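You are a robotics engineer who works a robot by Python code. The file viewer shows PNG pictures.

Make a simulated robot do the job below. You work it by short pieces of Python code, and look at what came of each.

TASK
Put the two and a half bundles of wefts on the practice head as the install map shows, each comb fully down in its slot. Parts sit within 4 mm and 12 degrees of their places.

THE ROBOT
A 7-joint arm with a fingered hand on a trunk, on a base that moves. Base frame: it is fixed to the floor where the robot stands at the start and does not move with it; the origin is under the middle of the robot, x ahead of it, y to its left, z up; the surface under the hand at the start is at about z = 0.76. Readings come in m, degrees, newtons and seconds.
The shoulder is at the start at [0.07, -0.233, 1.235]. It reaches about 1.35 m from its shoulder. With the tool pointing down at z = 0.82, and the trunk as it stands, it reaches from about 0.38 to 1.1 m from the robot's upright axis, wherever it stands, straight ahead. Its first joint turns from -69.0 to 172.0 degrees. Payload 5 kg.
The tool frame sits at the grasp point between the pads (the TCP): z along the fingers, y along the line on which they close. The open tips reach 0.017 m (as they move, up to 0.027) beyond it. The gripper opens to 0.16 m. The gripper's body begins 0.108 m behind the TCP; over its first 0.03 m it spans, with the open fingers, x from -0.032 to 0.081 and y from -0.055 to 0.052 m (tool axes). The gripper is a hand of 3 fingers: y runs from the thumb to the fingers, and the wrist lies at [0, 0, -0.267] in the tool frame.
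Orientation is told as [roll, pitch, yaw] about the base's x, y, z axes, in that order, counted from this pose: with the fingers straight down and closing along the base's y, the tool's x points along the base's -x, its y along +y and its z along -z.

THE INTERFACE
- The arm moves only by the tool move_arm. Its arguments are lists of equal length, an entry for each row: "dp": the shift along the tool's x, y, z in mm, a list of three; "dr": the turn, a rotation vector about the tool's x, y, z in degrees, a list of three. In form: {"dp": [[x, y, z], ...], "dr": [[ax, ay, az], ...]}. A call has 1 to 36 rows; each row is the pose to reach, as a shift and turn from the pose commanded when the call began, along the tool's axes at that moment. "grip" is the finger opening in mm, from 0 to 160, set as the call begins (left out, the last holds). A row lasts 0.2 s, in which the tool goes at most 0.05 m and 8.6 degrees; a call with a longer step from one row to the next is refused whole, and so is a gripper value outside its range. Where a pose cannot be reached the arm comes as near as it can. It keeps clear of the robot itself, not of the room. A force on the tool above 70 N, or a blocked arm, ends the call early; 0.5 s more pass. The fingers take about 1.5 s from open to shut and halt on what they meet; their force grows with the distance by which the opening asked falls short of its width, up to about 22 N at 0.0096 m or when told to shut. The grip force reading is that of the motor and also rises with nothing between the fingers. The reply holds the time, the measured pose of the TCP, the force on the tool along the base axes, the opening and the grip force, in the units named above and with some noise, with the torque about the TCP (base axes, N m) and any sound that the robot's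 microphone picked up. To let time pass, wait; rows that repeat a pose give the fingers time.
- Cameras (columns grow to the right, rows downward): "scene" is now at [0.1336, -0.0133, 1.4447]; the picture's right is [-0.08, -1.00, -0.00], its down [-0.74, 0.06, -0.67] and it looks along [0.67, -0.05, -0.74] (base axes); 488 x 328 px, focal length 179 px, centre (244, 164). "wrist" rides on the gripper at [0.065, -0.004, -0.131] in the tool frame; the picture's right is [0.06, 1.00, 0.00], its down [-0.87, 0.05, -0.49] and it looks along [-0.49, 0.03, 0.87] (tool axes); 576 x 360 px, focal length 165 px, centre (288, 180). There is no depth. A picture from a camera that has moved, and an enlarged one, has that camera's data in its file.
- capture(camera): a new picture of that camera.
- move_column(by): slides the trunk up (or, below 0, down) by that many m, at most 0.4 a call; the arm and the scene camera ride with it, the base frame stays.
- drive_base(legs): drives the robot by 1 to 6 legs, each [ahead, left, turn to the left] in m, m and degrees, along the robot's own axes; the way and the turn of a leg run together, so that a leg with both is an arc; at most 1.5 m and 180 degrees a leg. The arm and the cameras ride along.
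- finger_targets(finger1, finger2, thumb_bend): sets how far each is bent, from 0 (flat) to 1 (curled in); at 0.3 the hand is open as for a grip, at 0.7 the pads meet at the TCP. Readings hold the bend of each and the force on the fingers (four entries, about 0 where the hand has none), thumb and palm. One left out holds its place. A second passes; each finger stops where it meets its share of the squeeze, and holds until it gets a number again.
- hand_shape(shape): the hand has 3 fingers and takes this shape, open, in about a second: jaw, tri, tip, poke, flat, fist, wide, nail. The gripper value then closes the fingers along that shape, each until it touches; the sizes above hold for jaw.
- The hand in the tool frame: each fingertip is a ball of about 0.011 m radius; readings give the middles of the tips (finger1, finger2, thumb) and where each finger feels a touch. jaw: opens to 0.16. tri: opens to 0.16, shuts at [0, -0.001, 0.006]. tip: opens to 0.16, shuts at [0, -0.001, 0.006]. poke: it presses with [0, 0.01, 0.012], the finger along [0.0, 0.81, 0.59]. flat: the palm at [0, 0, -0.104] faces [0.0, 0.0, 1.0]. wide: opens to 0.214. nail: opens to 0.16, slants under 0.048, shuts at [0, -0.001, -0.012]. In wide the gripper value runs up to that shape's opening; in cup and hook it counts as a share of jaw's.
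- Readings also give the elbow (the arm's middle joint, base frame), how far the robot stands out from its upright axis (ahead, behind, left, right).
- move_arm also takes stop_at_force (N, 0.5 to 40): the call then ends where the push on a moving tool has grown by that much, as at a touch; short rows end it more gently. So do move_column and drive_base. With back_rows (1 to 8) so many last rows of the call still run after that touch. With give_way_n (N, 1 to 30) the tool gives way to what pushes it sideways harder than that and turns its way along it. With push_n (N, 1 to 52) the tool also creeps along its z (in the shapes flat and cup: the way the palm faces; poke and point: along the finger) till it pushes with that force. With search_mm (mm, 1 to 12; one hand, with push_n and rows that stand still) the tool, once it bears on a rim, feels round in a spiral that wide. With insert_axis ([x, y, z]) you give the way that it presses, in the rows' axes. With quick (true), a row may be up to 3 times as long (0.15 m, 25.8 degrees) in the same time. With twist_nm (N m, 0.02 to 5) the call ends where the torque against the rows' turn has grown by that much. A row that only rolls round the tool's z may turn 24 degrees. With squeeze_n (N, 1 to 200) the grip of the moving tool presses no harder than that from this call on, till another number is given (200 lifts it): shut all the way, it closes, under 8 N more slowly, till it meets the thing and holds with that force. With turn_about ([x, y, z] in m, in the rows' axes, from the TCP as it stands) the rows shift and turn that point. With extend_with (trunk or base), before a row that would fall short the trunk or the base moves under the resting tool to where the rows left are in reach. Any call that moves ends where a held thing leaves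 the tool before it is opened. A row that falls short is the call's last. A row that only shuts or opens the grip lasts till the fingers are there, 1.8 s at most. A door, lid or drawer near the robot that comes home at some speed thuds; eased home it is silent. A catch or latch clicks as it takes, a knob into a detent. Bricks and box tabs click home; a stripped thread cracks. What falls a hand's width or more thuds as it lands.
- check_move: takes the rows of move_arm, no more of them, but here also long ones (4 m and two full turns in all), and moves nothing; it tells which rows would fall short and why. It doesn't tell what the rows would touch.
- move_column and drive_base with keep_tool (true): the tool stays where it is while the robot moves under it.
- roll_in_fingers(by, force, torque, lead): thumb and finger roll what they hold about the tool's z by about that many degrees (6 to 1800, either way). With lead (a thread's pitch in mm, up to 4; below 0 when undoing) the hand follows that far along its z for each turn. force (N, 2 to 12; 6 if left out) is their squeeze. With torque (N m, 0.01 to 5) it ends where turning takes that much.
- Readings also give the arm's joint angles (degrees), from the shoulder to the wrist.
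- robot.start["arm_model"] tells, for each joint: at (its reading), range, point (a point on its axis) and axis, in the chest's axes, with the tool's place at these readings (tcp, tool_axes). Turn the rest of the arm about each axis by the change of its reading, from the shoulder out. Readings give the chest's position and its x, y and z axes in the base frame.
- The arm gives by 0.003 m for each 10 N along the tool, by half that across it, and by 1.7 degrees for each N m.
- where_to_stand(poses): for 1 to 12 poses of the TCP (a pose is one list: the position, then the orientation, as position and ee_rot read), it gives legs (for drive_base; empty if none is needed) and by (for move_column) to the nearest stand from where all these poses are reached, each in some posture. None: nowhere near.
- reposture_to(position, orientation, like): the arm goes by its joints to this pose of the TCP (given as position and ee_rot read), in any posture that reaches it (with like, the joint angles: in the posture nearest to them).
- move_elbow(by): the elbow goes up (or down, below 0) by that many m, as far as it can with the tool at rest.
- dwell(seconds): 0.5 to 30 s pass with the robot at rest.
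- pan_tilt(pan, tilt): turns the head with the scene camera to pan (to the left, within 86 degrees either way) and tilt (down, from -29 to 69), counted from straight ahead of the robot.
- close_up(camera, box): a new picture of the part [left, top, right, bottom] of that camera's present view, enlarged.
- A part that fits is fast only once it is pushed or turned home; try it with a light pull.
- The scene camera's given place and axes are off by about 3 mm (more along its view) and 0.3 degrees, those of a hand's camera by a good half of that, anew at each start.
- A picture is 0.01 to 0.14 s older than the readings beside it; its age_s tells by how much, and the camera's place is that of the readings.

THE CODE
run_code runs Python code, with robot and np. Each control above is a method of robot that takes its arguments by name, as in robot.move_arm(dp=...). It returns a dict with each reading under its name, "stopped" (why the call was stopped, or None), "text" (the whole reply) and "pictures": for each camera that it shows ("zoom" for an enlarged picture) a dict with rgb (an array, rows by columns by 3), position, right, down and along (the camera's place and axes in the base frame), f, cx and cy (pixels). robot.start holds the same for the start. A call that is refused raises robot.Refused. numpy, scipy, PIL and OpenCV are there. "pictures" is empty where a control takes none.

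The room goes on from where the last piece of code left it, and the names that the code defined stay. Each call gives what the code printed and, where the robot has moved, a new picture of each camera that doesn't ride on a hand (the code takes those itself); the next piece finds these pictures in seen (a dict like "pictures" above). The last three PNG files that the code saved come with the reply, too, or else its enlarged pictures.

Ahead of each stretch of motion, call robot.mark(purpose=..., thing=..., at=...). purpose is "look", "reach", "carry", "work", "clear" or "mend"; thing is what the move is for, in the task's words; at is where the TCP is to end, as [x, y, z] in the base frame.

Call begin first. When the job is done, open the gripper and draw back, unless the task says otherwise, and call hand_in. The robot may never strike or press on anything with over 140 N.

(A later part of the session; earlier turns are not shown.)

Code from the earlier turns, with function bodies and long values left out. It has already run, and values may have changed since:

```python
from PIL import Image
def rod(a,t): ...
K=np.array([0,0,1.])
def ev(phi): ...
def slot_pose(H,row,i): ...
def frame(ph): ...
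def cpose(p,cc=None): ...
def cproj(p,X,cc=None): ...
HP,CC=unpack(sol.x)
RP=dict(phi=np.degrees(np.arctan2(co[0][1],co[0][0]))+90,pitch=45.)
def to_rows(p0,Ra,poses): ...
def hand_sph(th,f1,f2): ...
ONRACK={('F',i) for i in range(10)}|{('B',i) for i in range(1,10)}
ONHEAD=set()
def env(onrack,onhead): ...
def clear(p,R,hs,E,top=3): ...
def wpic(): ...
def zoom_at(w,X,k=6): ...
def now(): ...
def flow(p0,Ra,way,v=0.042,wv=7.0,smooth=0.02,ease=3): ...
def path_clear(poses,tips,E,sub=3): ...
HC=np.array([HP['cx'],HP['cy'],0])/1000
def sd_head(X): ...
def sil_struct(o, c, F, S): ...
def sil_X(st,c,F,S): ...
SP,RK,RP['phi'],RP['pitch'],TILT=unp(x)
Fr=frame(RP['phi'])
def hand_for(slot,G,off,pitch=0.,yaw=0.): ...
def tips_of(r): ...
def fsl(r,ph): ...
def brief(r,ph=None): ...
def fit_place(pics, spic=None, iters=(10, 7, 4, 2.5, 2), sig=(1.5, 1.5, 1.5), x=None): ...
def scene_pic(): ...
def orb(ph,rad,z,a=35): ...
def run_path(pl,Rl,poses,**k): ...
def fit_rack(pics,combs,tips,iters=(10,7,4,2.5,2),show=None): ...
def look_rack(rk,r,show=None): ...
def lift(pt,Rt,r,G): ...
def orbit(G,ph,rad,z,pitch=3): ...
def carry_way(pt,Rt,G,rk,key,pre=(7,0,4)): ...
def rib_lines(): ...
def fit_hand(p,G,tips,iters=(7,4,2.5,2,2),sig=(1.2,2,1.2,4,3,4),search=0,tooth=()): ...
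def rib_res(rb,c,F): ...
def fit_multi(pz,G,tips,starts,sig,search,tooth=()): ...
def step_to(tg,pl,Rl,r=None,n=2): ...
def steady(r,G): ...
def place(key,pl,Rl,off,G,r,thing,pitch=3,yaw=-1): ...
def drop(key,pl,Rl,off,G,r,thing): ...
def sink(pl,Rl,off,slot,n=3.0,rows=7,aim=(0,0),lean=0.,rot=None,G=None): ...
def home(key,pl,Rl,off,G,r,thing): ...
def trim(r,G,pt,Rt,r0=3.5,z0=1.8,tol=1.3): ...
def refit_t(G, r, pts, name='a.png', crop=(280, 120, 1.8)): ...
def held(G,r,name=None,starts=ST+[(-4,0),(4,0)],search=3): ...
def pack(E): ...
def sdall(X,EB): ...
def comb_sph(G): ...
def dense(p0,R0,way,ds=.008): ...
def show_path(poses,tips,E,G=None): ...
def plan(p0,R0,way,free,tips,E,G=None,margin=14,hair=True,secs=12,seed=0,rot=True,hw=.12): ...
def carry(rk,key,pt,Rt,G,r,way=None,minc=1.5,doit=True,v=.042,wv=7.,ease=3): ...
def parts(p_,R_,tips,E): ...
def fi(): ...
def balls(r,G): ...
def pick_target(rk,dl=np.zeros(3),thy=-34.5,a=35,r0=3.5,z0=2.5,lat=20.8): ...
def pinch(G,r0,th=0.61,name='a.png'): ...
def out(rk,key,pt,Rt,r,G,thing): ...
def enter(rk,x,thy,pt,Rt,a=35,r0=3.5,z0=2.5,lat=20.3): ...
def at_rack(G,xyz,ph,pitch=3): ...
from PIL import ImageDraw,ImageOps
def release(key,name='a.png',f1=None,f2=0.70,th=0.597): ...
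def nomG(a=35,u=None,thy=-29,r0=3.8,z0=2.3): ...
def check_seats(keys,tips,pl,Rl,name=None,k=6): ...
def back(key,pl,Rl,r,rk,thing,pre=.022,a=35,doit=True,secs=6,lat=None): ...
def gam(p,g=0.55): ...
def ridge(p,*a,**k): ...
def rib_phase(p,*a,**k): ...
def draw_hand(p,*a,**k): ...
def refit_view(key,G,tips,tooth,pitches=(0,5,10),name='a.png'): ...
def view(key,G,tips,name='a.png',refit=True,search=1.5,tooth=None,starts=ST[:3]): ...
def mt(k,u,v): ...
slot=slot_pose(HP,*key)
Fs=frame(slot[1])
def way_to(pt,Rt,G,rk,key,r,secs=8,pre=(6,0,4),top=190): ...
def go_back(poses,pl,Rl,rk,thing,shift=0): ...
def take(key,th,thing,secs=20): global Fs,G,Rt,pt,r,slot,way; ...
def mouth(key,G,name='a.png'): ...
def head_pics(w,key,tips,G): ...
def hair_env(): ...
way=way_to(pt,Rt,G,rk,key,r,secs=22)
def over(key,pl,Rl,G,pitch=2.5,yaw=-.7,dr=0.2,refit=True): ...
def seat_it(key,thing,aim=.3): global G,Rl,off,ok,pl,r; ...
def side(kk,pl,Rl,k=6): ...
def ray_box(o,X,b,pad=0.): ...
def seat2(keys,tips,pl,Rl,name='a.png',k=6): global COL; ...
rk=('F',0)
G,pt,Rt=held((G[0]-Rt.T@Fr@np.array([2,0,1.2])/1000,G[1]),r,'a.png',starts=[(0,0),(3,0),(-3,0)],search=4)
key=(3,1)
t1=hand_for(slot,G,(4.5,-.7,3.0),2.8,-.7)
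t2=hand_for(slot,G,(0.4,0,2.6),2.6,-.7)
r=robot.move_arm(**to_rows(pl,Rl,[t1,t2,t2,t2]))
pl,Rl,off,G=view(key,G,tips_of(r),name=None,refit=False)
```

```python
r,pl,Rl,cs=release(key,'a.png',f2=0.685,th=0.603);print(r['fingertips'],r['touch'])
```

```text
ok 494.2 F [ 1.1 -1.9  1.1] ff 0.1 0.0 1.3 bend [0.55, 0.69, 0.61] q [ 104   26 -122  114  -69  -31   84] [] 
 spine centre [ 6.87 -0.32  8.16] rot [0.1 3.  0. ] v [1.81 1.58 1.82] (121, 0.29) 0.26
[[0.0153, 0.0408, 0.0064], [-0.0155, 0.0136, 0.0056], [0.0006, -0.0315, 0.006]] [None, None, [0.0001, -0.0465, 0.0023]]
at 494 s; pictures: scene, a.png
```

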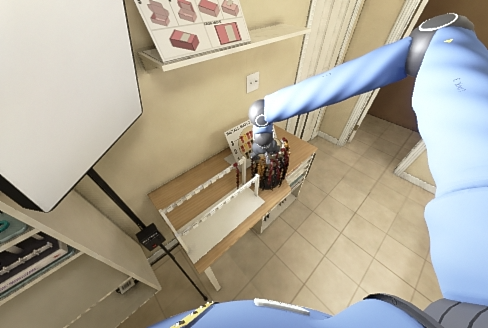

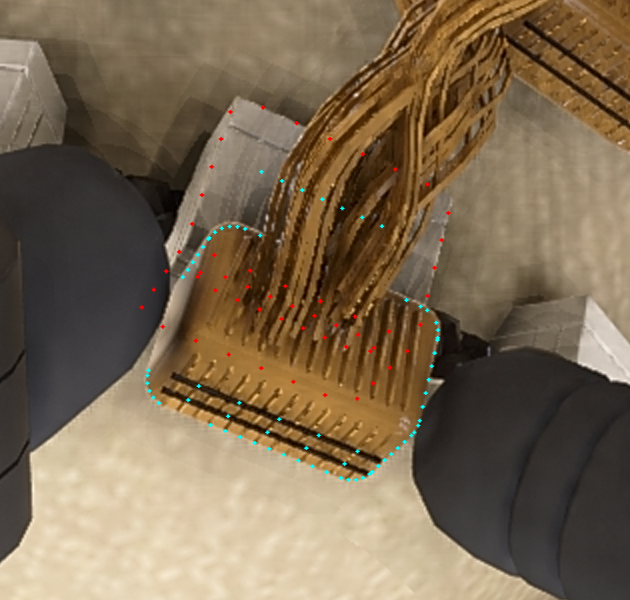

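```python
rk=('B',1);A=32;COL='red'
pre_=[(pl+Fs@np.array(o)/1000,Rl) for o in ((1,-.8,0),(6,-.8,0.5),(15,-.8,3))]
pg,R=pick_target(rk,a=A);ap=Fr@np.array([np.sin(np.radians(A)),0,np.cos(np.radians(A))]);pp=pg+ap*.022
wy=[(pl+Fs@np.array([.04,-.002,.012]),Rl),(pp+Fr@np.array([.02,.018,.026]),R),(pp,R)]
poses=pre_+flow(*pre_[-1],wy,v=.04,ease=2);show_path(poses,tips_of(r),env(ONRACK,ONHEAD))
assert path_clear(poses[4:],tips_of(r),env(ONRACK,ONHEAD))[0][0]>4 and robot.check_move(**to_rows(pl,Rl,poses))['text'].startswith('every')
r=go_back(poses,pl,Rl,rk,'red weft',0)
x,thy,(pt,Rt)=look_rack(rk,r,show='a.png');print(parts(pg,R,tips_of(r),env(ONRACK,ONHEAD)))
```

```text
[-31. 111. 101.] rad 82 (-0.6, 'thumb', 'spine3.1')
   [-28. 107. 102.] rad 87 (-0.6, 'thumb', 'spine3.1')
   [-24.  99. 104.] rad 96 (2.7, 'thumb', 'spine3.1')
   [-20.  89. 108.] rad 107 (11.4, 'thumb', 'spine3.1')
   [-17.  71. 113.] rad 124 (25.5, 'thumb', 'spine3.1')
   [-24.  59. 112.] rad 133 (29.5, 'thumb', 'spine3.1')
   [-31.  46. 111.] rad 143 (34.1, 'thumb', 'spine3.1')
   [-38.  34. 110.] rad 153 (39.7, 'thumb', 'spine3.1')
   [-45.  21. 109.] rad 165 (48.3, 'thumb', 'spine3.1')
   [-52.   8. 108.] rad 177 (51.1, 'f2', 'spineB1')
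   [-58.  -5. 107.] rad 189 (45.5, 'f2', 'spineB1')
   [-65. -18. 107.] rad 203 (42.3, 'f2', 'spineB1')
   [-72. -32. 104.] rad 216 (37.5, 'f2', 'spineB1')
   [-85. -46.  88.] rad 231 (18.4, 'thumb', 'spineB1')
   [-92. -52.  79.] rad 237 (6.7, 'thumb', 'spineB1')
ok 498.6 F [ 0.1  0.6 -0.5] ff 0.0 0.0 0.1 bend [0.55, 0.68, 0.62] q [ 100   31 -120  118  -39  -26   15] [] 
[[0.0153, 0.0408, 0.0064], [-0.0148, 0.0141, 0.0059], [0.0003, -0.0314, 0.0073]]
 rack [-0.09  0.95  0.04  0.05] 59 0.45 thumb [-32.3   4.3]
{'thumb': (-5.5, 'spineB1'), 'f1': (29.1, 'rpB2'), 'f2': (2.6, 'rpB2'), 'body': (104.4, 'spineB1'), 'cam': (130.5, 'rpF1')}
at 499 s; pictures: scene, a.png
```

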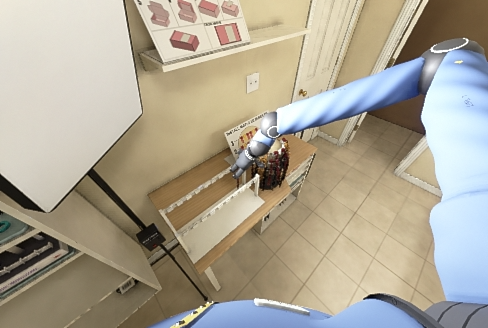

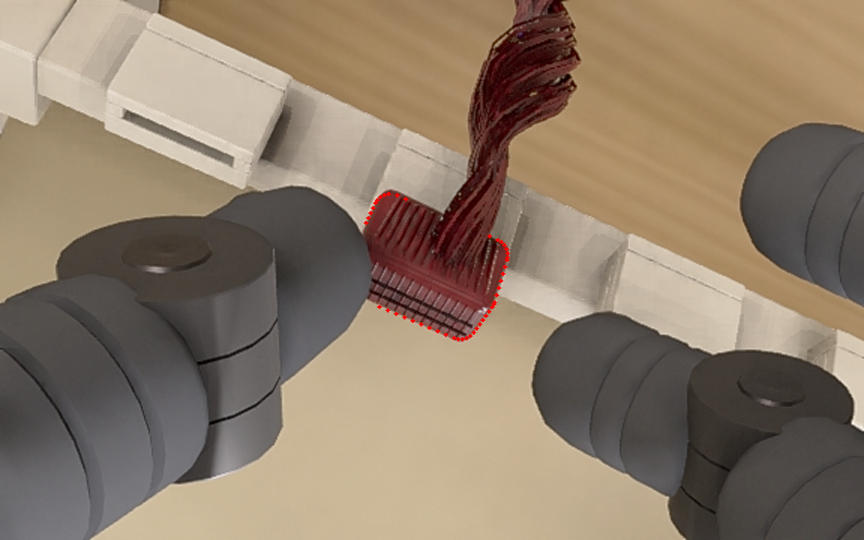

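```python
r,G,pt,Rt=enter(rk,x,thy,pt,Rt,a=A,r0=4.0,z0=3.2,lat=23.0)
```

```text
ok 500.1 F [ 0.7  0.2 -0.6] ff 0.0 0.0 0.8 bend [0.55, 0.68, 0.62] q [  98   30 -120  116  -38  -26   14] [] 
 held 62.5 0.25 [0.17, 0.15] [ -8.9 -11.6   8. ] rot [1.  2.4 0.1] balls [ 1.6 21.8 -0.1] [  4.3 -26.1  -0.1]
at 500 s; pictures: scene, a.png
```

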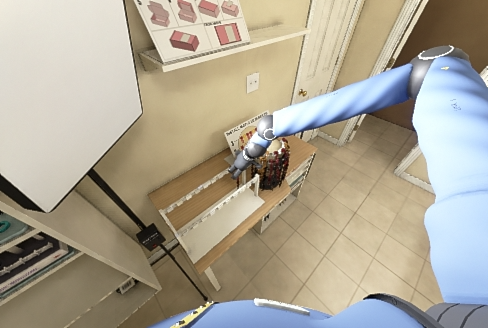

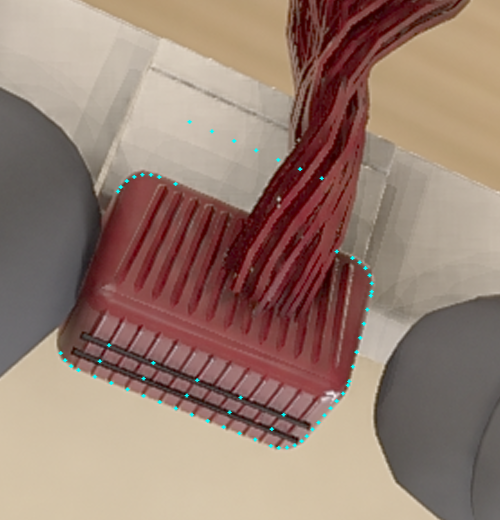

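```python
tg=(pt+Fr@np.array([.8,0,1.8])/1000,Rt)
r=robot.move_arm(**to_rows(pt,Rt,[tg,tg]));brief(r,RP['phi'])
G,pt,Rt=held((G[0]-Rt.T@Fr@np.array([.8,0,1.6])/1000,G[1]),r,'a.png',starts=[(0,0),(3,0),(-3,0)],search=4)
b=np.array(balls(r,G));assert b[0,0]<5 and b[0,2]<4.3 and b[1,0]<6.3 and b[1,2]<2.8
key=(3,0);r,G,pt,Rt=pinch(G,r,0.625);slot=slot_pose(HP,*key);Fs=frame(slot[1])
b=np.array(balls(r,G));assert (np.abs(b[:,0]-1)<5.2).all() and (np.abs(b[:,2]-1)<4.5).all() and r['finger forces'][1]>6
r,G,pt,Rt=out(rk,key,pt,Rt,r,G,'red weft')
E=env(ONRACK,ONHEAD);tp=tips_of(r)
way=[(pt+Fr@np.array([.024,.018,.02]),Rt),at_rack(G,(-66,20,140),140),hand_for(slot,G,(28,3,14),3),hand_for(slot,G,(6,0,5),3)]
way=plan(pt,Rt,way,[0,1],tp,E,G,secs=15,margin=22,hw=.15)
poses=carry(rk,key,pt,Rt,G,r,way=way,doit=False);show_path(poses,tp,E,G)
print(clear(*hand_for(slot,G,(0,0,-16.3),1.5,-.5),hand_sph(*tp),E,4))
```

```text
ok 500.6 F [-0.5  1.3  0.2] ff 0.0 0.1 0.5 bend [0.55, 0.68, 0.62] q [  98   30 -120  116  -38  -26   14] [] 
 held 61.4 0.29 [0.15, 0.13] [ -8.8 -11.2   8.4] rot [1.8 2.  0.3] balls [ 1.6 22.1  0.1] [  4.2 -25.8   0.8]
ok 501.9 F [-1.1  0.6  0.1] ff 0.0 10.7 13.3 bend [0.55, 0.71, 0.63] q [  98   30 -120  116  -38  -26   14] [] 
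 held 50.8 0.24 [0.03, 0.01] [ -9.  -10.8   7.4] rot [ 0.3  2.8 -0.3] balls [ 1.8 20.4  0.6] [  3.1 -20.4   1.9]
ok 504.2 F [ 0.3 -0.4  0.1] ff 0.0 12.4 12.4 bend [0.55, 0.71, 0.63] q [ 100   31 -120  118  -40  -25   15] [] 
 held 47.3 0.29 [0.12, 0.1] [-8.8 -9.4  7.3] rot [-0.1  2.5 -1. ] balls [ 1.2 20.4  0.7] [  2.7 -19.4   2.1]
[[0.0153, 0.0408, 0.0064], [-0.0151, 0.009, 0.004], [-0.0003, -0.028, 0.0063]]
 plan 398 939 -> 900
 carry 17 ((14.3, 'thumb', 'spine3.1'), 16) every row is in reach
   [-89. -48.  96.] rad 233 (19.0, 'comb', 'rpB1')
   [-85. -44. 101.] rad 229 (25.1, 'comb', 'rpB1')
   [-82. -37. 103.] rad 222 (27.9, 'comb', 'rpB1')
   [-79. -30. 105.] rad 215 (31.5, 'comb', 'rpB1')
   [-75. -23. 108.] rad 207 (35.9, 'comb', 'rpB1')
   [-71. -16. 110.] rad 200 (39.6, 'comb', 'rpB0')
   [-67.  -9. 112.] rad 193 (43.4, 'comb', 'rpB0')
   [-62.  -3. 114.] rad 187 (45.4, 'f1', 'rpB1')
   [-58.   4. 116.] rad 181 (45.6, 'f1', 'rpB1')
   [-54.  10. 119.] rad 175 (46.1, 'f1', 'rpB1')
   [-53.  19. 121.] rad 166 (45.1, 'f1', 'rpB1')
   [-58.  32. 124.] rad 152 (41.9, 'f1', 'rpB0')
   [-63.  46. 126.] rad 138 (41.1, 'f1', 'rpB0')
   [-68.  59. 129.] rad 125 (36.3, 'comb', 'pocket3.0')
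   [-72.  71. 131.] rad 113 (26.7, 'comb', 'pocket3.0')
   [-74.  87. 126.] rad 97 (11.4, 'comb', 'pocket3.0')
   [-74.  95. 123.] rad 90 (4.7, 'comb', 'pocket3.0')
[(2.7, 'f2', 'pocket3.0'), (2.7, 'thumb', 'pocket3.0'), (4.6, 'thumb', 'spine3.1'), (7.8, 'thumb', 'pocket3.1')]
at 504 s; pictures: scene, a.png
```

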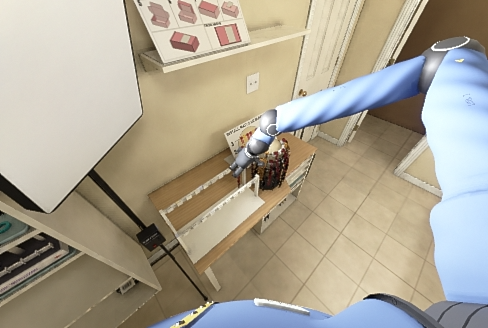

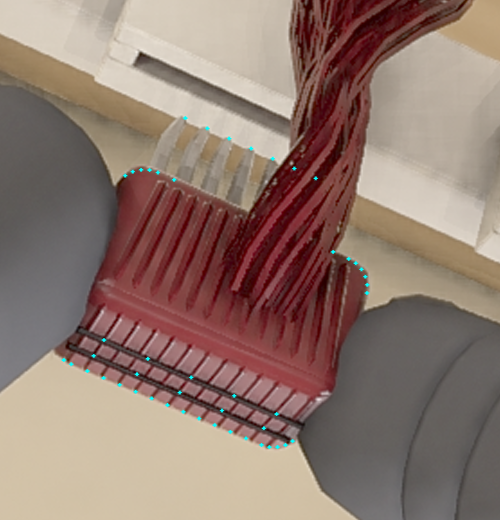

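```python
r=carry(rk,key,pt,Rt,G,r,way=way,minc=6)
pl,Rl,off,G=view(key,G,tips_of(r))
seat2([(3,1),(3,2),(2,1),(2,0)],tips_of(r),pl,Rl,'b.png')
```

```text
carry 17 ((14.3, 'thumb', 'spine3.1'), 16) every row is in reach
ok 508.0 F [ 1.3 -1.2  0. ] ff 0.0 12.4 12.4 bend [0.55, 0.71, 0.63] q [ 110    5 -132   96  -74   -4  118] [] 
  (refit dropped, sc 39)
 tip [ 5.66 -2.01  3.68] rot [-0.2  3.3 -0.3] | slip [0. 0. 0.] [0. 0. 0.] sc 39 rb [-0.49, None] | v [2.4 0.7 0.6] (163, 0.38)
(3, 1) spine [ 7.  -0.2  8.2] [ 1.5  0.1 -0.5] 44 / 57 | pocket shift [ 0.2 -0.3  0.2] 19 / 22
(3, 2) spine [6.7 1.1 8.4] [-2.7 -0.4  0.9] 63 / 69 | pocket shift [0.1 0.2 0.3] 20 / 22
(2, 1) spine [ 7.  -0.1  8.5] [-0.1  0.7  0.4] 58 / 75 | pocket shift [ 0.3 -0.1  0.3] 16 / 19
(2, 0) spine [6.4 0.2 6.3] [-0.8 -0.3  1.9] 44 / 55 | pocket shift [-0.4 -0.4  0.7] 7 / 18
at 508 s; pictures: scene, a.png, b.png
```

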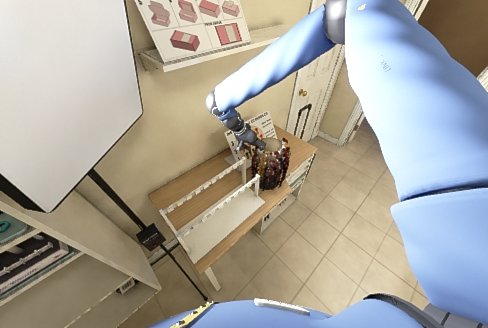

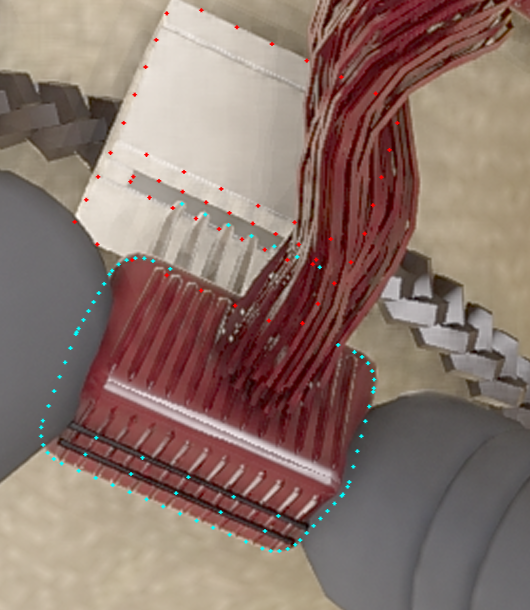

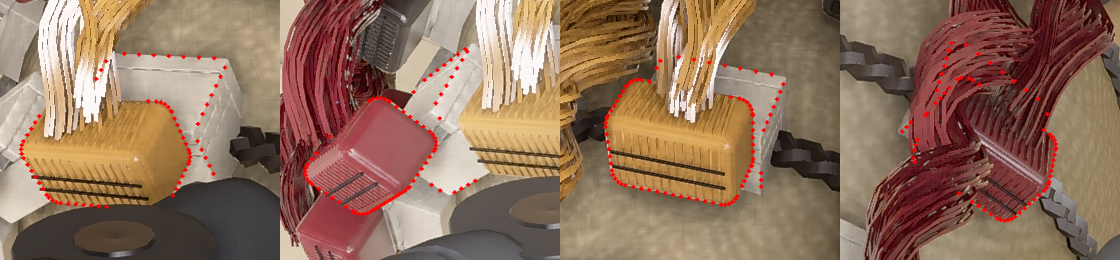

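```python
r,pl,Rl,off,G=over(key,pl,Rl,G,refit=False,dr=.4)
```

```text
ok 509.4 F [-0.1  0.   0.1] ff 0.1 12.5 12.4 bend [0.55, 0.71, 0.63] q [ 110    5 -132   95  -74   -3  117] [] 
 tip [ 1.27 -1.26  3.57] rot [ 0.2  2.2 -0.7]  | v [2.7 0.5 0.2] (182, 0.43)
at 509 s; pictures: scene, a.png
```

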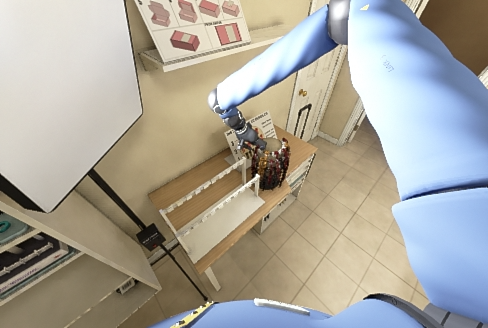

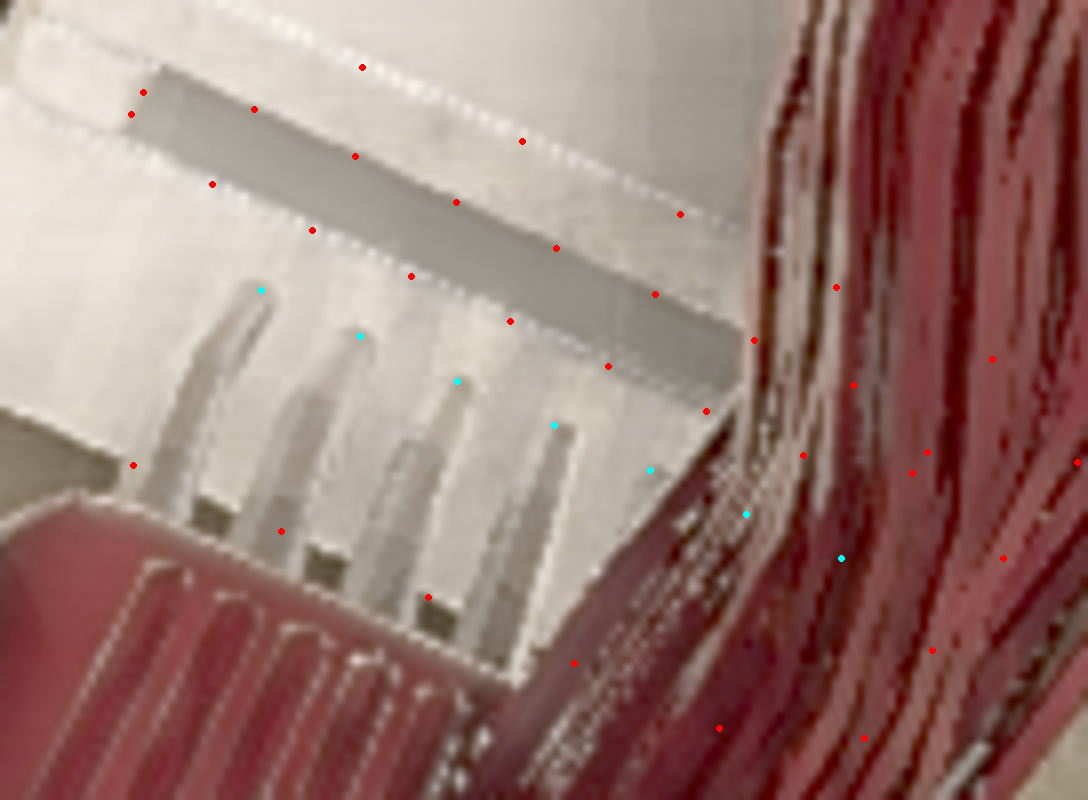

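```python
off=off+[0,-.2,0]
seat_it(key,'red weft',aim=.3)
for t_ in ((-31,40.8,13),(-33.5,40.8,13)): print(clear(pl,Rl,hand_sph(*t_),env(ONRACK,ONHEAD),2))
```

```text
ok 511.3 F [ 0.1 -0.1 -0.1] ff 0.1 12.4 12.6 bend [0.55, 0.71, 0.63] q [ 110    6 -132   95  -74   -4  117] [] 
 tip [-0.47  0.05 -4.6 ] rot [ 0.2  2.2 -0.8]  | v [2.8 0.4 1.1] (139, 0.35)
ok 514.3 F [0.9 0.  1.9] ff 0.1 13.3 13.1 bend [0.55, 0.71, 0.63] q [ 109    6 -132   95  -73   -4  116] [] 
  (refit dropped, sc 38)
 tip [ -1.01  -0.22 -15.95] rot [0.1 1.3 0. ] | slip [0. 0. 0.] [0. 0. 0.] sc 38 rb [-0.55, None] | v [2.9 0.7 1.4] (112, 0.32)
 centre [ 5.52 -0.25  7.91]
True [ 1.9 -0.4  3.5] [[-0.0151, 0.009, 0.004], [-0.0003, -0.028, 0.0063]]
[(1.4, 'thumb', 'spine3.1'), (4.4, 'thumb', 'pocket3.0')]
[(-0.9, 'thumb', 'spine3.1'), (4.5, 'thumb', 'pocket3.1')]
at 515 s; pictures: scene, a.png
```

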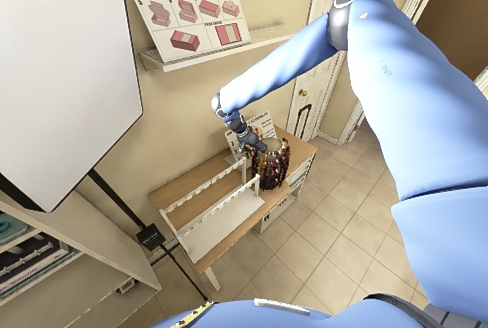

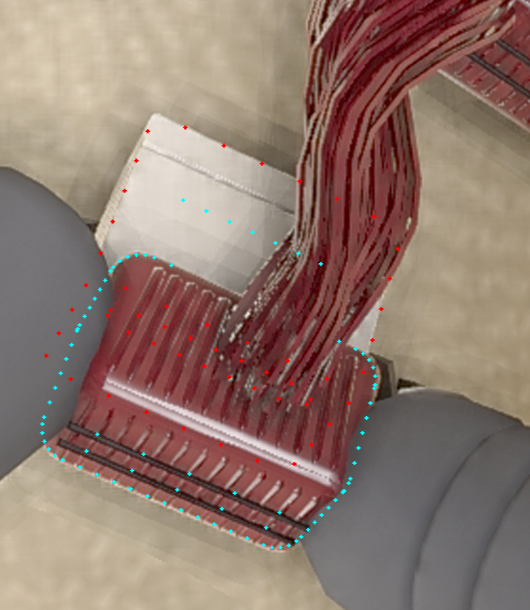

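```python
r,pl,Rl,cs=release(key,'a.png',f2=0.66,th=0.612);print(r['fingertips'],r['touch'])
seat2([(3,0),(3,2),(2,1),(2,0)],tips_of(r),pl,Rl,'b.png')
```

```text
ok 517.1 F [ 0.9 -1.9  1.1] ff 0.0 0.0 2.3 bend [0.55, 0.67, 0.59] q [ 109    6 -132   95  -73   -4  116] [] 
 spine centre [ 7.03 -0.44  8.33] rot [ 1.4  1.9 -0.3] v [3.53 0.18 0.45] (123, 0.35) 0.25
[[0.0153, 0.0408, 0.0064], [-0.0148, 0.0182, 0.0043], [0.0003, -0.0336, 0.0052]] [None, None, [-0.0007, -0.0473, 0.0029]]
(3, 0) spine [6.4 0.2 8.2] [ 1.2 -0.7  0.5] 47 / 52 | pocket shift [-0.4  0.8 -0.4] 11 / 17
(3, 2) spine [6.7 0.7 8.1] [-1.4 -1.3  0.6] 43 / 48 | pocket shift [-0.   0.4  0.2] 15 / 18
(2, 1) spine [ 6.9 -0.1  8.3] [-0.   0.3  0.4] 60 / 71 | pocket shift [ 0.2 -0.1  0.2] 16 / 19
(2, 0) spine [ 6.3 -0.1  7.6] [ 0.2 -0.1  0.6] 43 / 50 | pocket shift [ 0.   0.1 -0.3] 9 / 19
at 517 s; pictures: scene, a.png, b.png
```

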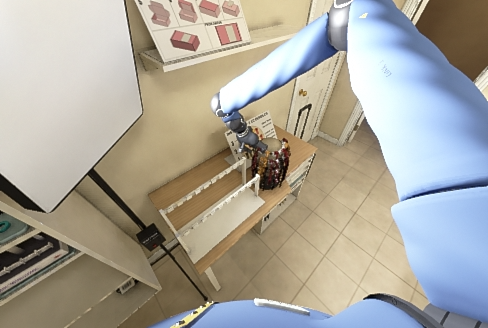

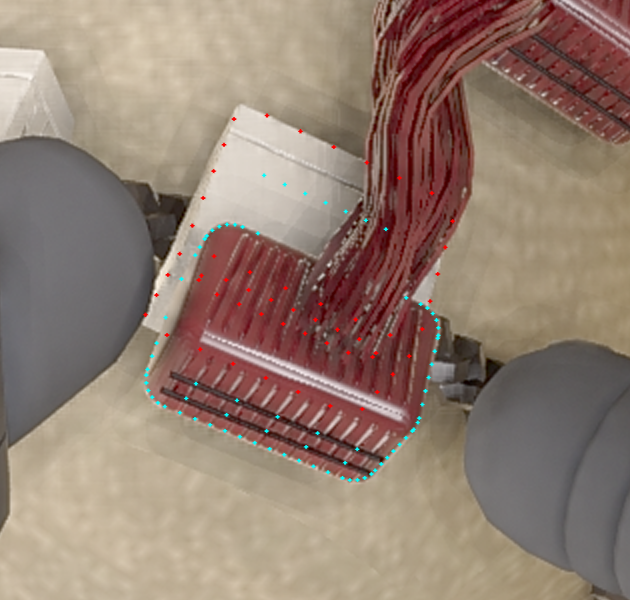

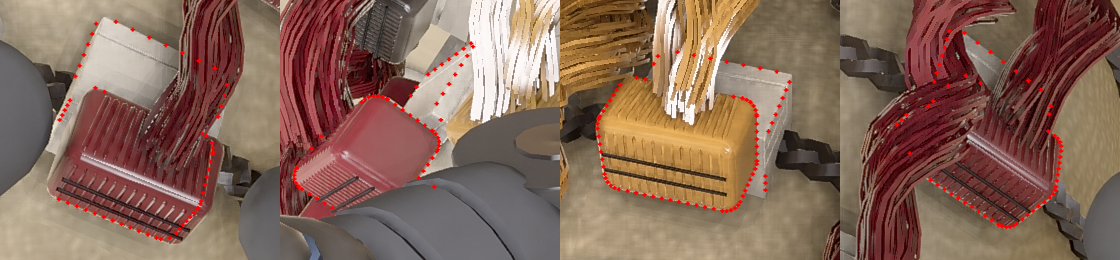

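```python
E=env(ONRACK,ONHEAD);tp=tips_of(r);Gn=nomG(32)
pre_=[(pl+Fs@np.array(o)/1000,Rl) for o in ((0.5,-1.6,0),(5,-1.8,0.5),(14,-1.8,3))]
mid=(pl+Fs@np.array([.075,.004,.075]),Rl)
posesA=pre_+flow(*pre_[-1],[(pl+Fs@np.array([.035,-.002,.025]),Rl),mid],v=.04,ease=2)
fin=at_rack(Gn,(-20,-170,210),140)
posesB=flow(*mid,[fin],v=.045,ease=2)
show_path(posesA,tp,E);print(path_clear([mid]+posesB,(-92,91,91),E),len(posesB))
print(robot.check_move(**to_rows(pl,Rl,posesA+posesB))['text'][:120],fin[0])
assert path_clear(posesA[4:],tp,E)[0][0]>5 and path_clear([mid]+posesB,(-92,91,91),E)[0][0]>15
robot.mark(purpose='clear',thing='hand clear of the finished head',at=fin[0].round(4).tolist())
r=run_path(pl,Rl,posesA);brief(r,slot[1])
pn,Rn=now();r=robot.move_arm(**to_rows(pn,Rn,flow(pn,Rn,[fin],v=.045,ease=2)),grip=160);print(r['text'][:420])
z_=robot.close_up(camera='scene',box=[228,128,318,196]);Image.fromarray(z_['pictures']['zoom']['rgb']).resize((976,656),Image.BICUBIC).save('a.png')
Image.fromarray(wpic()['rgb']).save('b.png')
```

```text
[-76. 103. 100.] rad 82 (0.0, 'thumb', 'spine3.0')
   [-77.  98. 101.] rad 86 (-0.2, 'thumb', 'spine3.0')
   [-77.  89. 103.] rad 95 (2.6, 'thumb', 'spine3.0')
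   [-78.  83. 109.] rad 101 (7.7, 'thumb', 'spine3.0')
   [-79.  67. 127.] rad 117 (28.5, 'thumb', 'spine3.0')
   [-78.  49. 150.] rad 136 (57.3, 'thumb', 'spine3.0')
   [-76.  34. 168.] rad 151 (80.7, 'thumb', 'spine3.0')
   [-76.  28. 175.] rad 156 (89.5, 'thumb', 'spine3.0')
((91.8, 'f1', 'rpB1'), 1) 8
every row is in reach
fingertips at the last pose, as now bent (base frame): [[0.452, 0.08, 1.183], [0.468, 0.054, 1.205 [0.4504 0.0449 1.2039]
ok 519.3 F [ 0.2  0.1 -0.5] ff 0.0 0.1 0.0 bend [0.55, 0.66, 0.61] q [ 116    2 -129  101  -75    3  123] [] 
time: 521.7
position: [0.4515, 0.0427, 1.2059]
ee_rot: [-14.6, -30.9, -14.7]
wrist_force: [0.9, -0.1, 0.0]
ft_torque: [0.0, 0.02, -0.02]
width: 0.1595
finger_force: 0.1
shape: tip
bend: [0.3, 0.3, 0.3]
finger forces: [0.0, 0.1, 0.1, 0.0, 0.1, 0.0]
fingertips: [[0.0156, 0.0908, 0.0059], [-0.0157, 0.0897, 0.0064], [0.0002, -0.0913, 0.0048]]
joint angles: [128.1, -6.1, -121.0, 128.3, -68.8, -8.3, 122.4]
elbow: [0.2835,
at 522 s; pictures: scene, a.png, b.png
```

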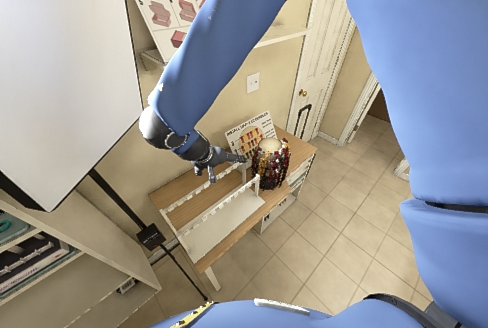

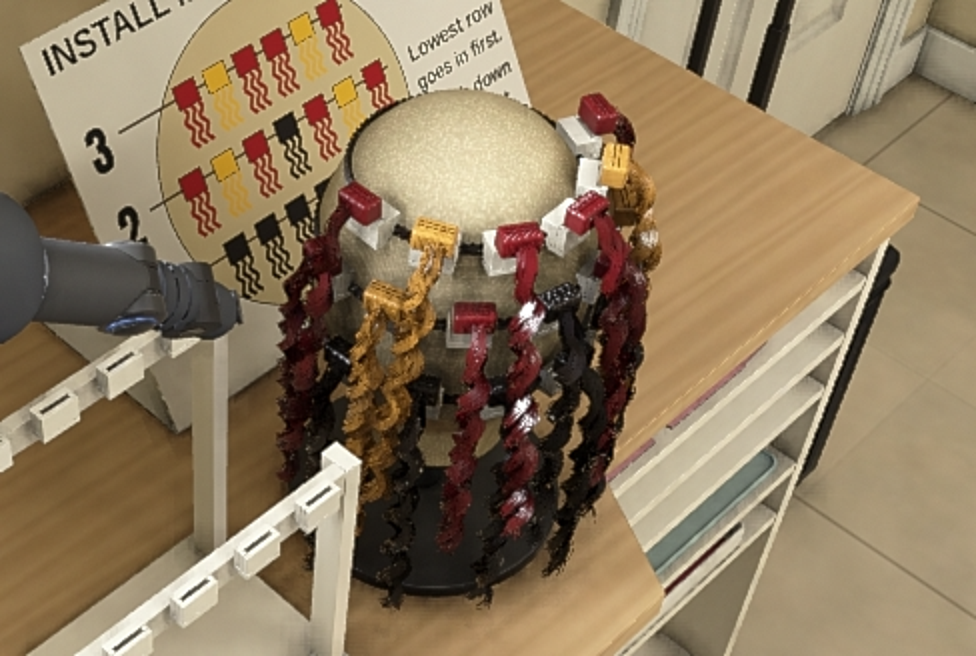

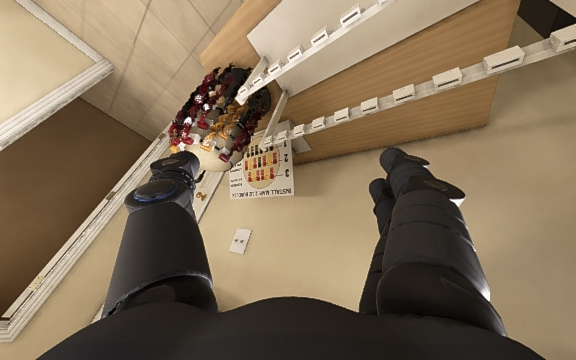

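```python
def chk(p,s):
    o,_=cpose(p);X=[]
    for kk in ONHEAD:
        s_,ph_=slot_pose(HP,*kk);F_=frame(ph_);c_=s_+F_@np.array([6.5,0,7.7])/1000;Fc=F_@rod(np.array([0,1.,0]),np.radians(3.1))
        if sd_head(o+(c_-o)*np.linspace(0,1,200)[:,None]).min()>0: X.append(sil_X(sil_struct(o,c_,Fc,SP),c_,Fc,SP)[::4])
    uv=cproj(p,np.vstack(X));a=np.asarray(p['rgb']).astype(np.uint8)
    im=Image.fromarray(a).resize((int(a.shape[1]*s),int(a.shape[0]*s)),Image.BICUBIC);dd=ImageDraw.Draw(im)
    for u,v in uv: u=(u+.5)*s;v=(v+.5)*s;dd.ellipse([u-1,v-1,u+1,v+1],fill=(0,255,255))
    return im
COL='red';sp=scene_pic();sp=sp[0] if isinstance(sp,list) else sp
chk(gam(sp,.8),2.4).save('a.png')
w=wpic();chk(gam(zoom_at(w,HC+K*1.01+ev(130)*.04,5),.7),2.0).save('b.png')
print(len(ONHEAD),ONRACK,fit_place([],scene_pic(),sig=(3,3,3))[0][:3])
```

```text
19 set() [1.0252 0.0755 0.4056]
at 522 s; pictures: a.png, b.png
```

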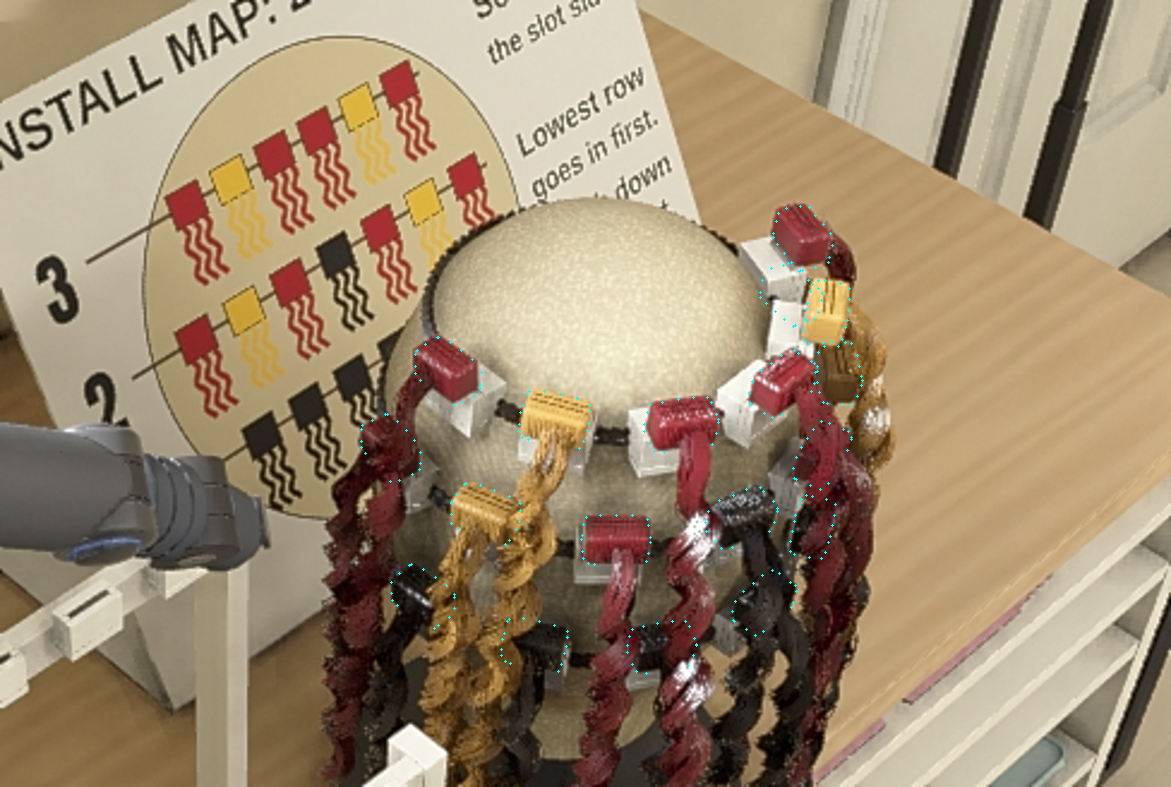

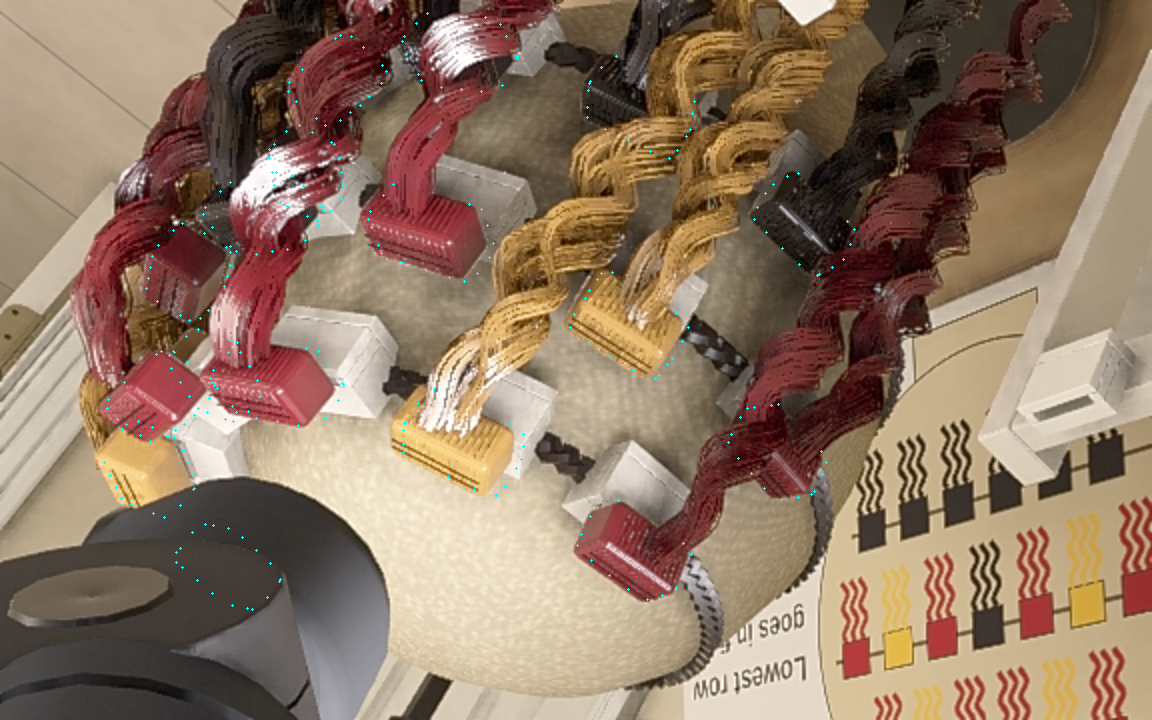

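Request:
hand_in()

```text
Handed in.
```

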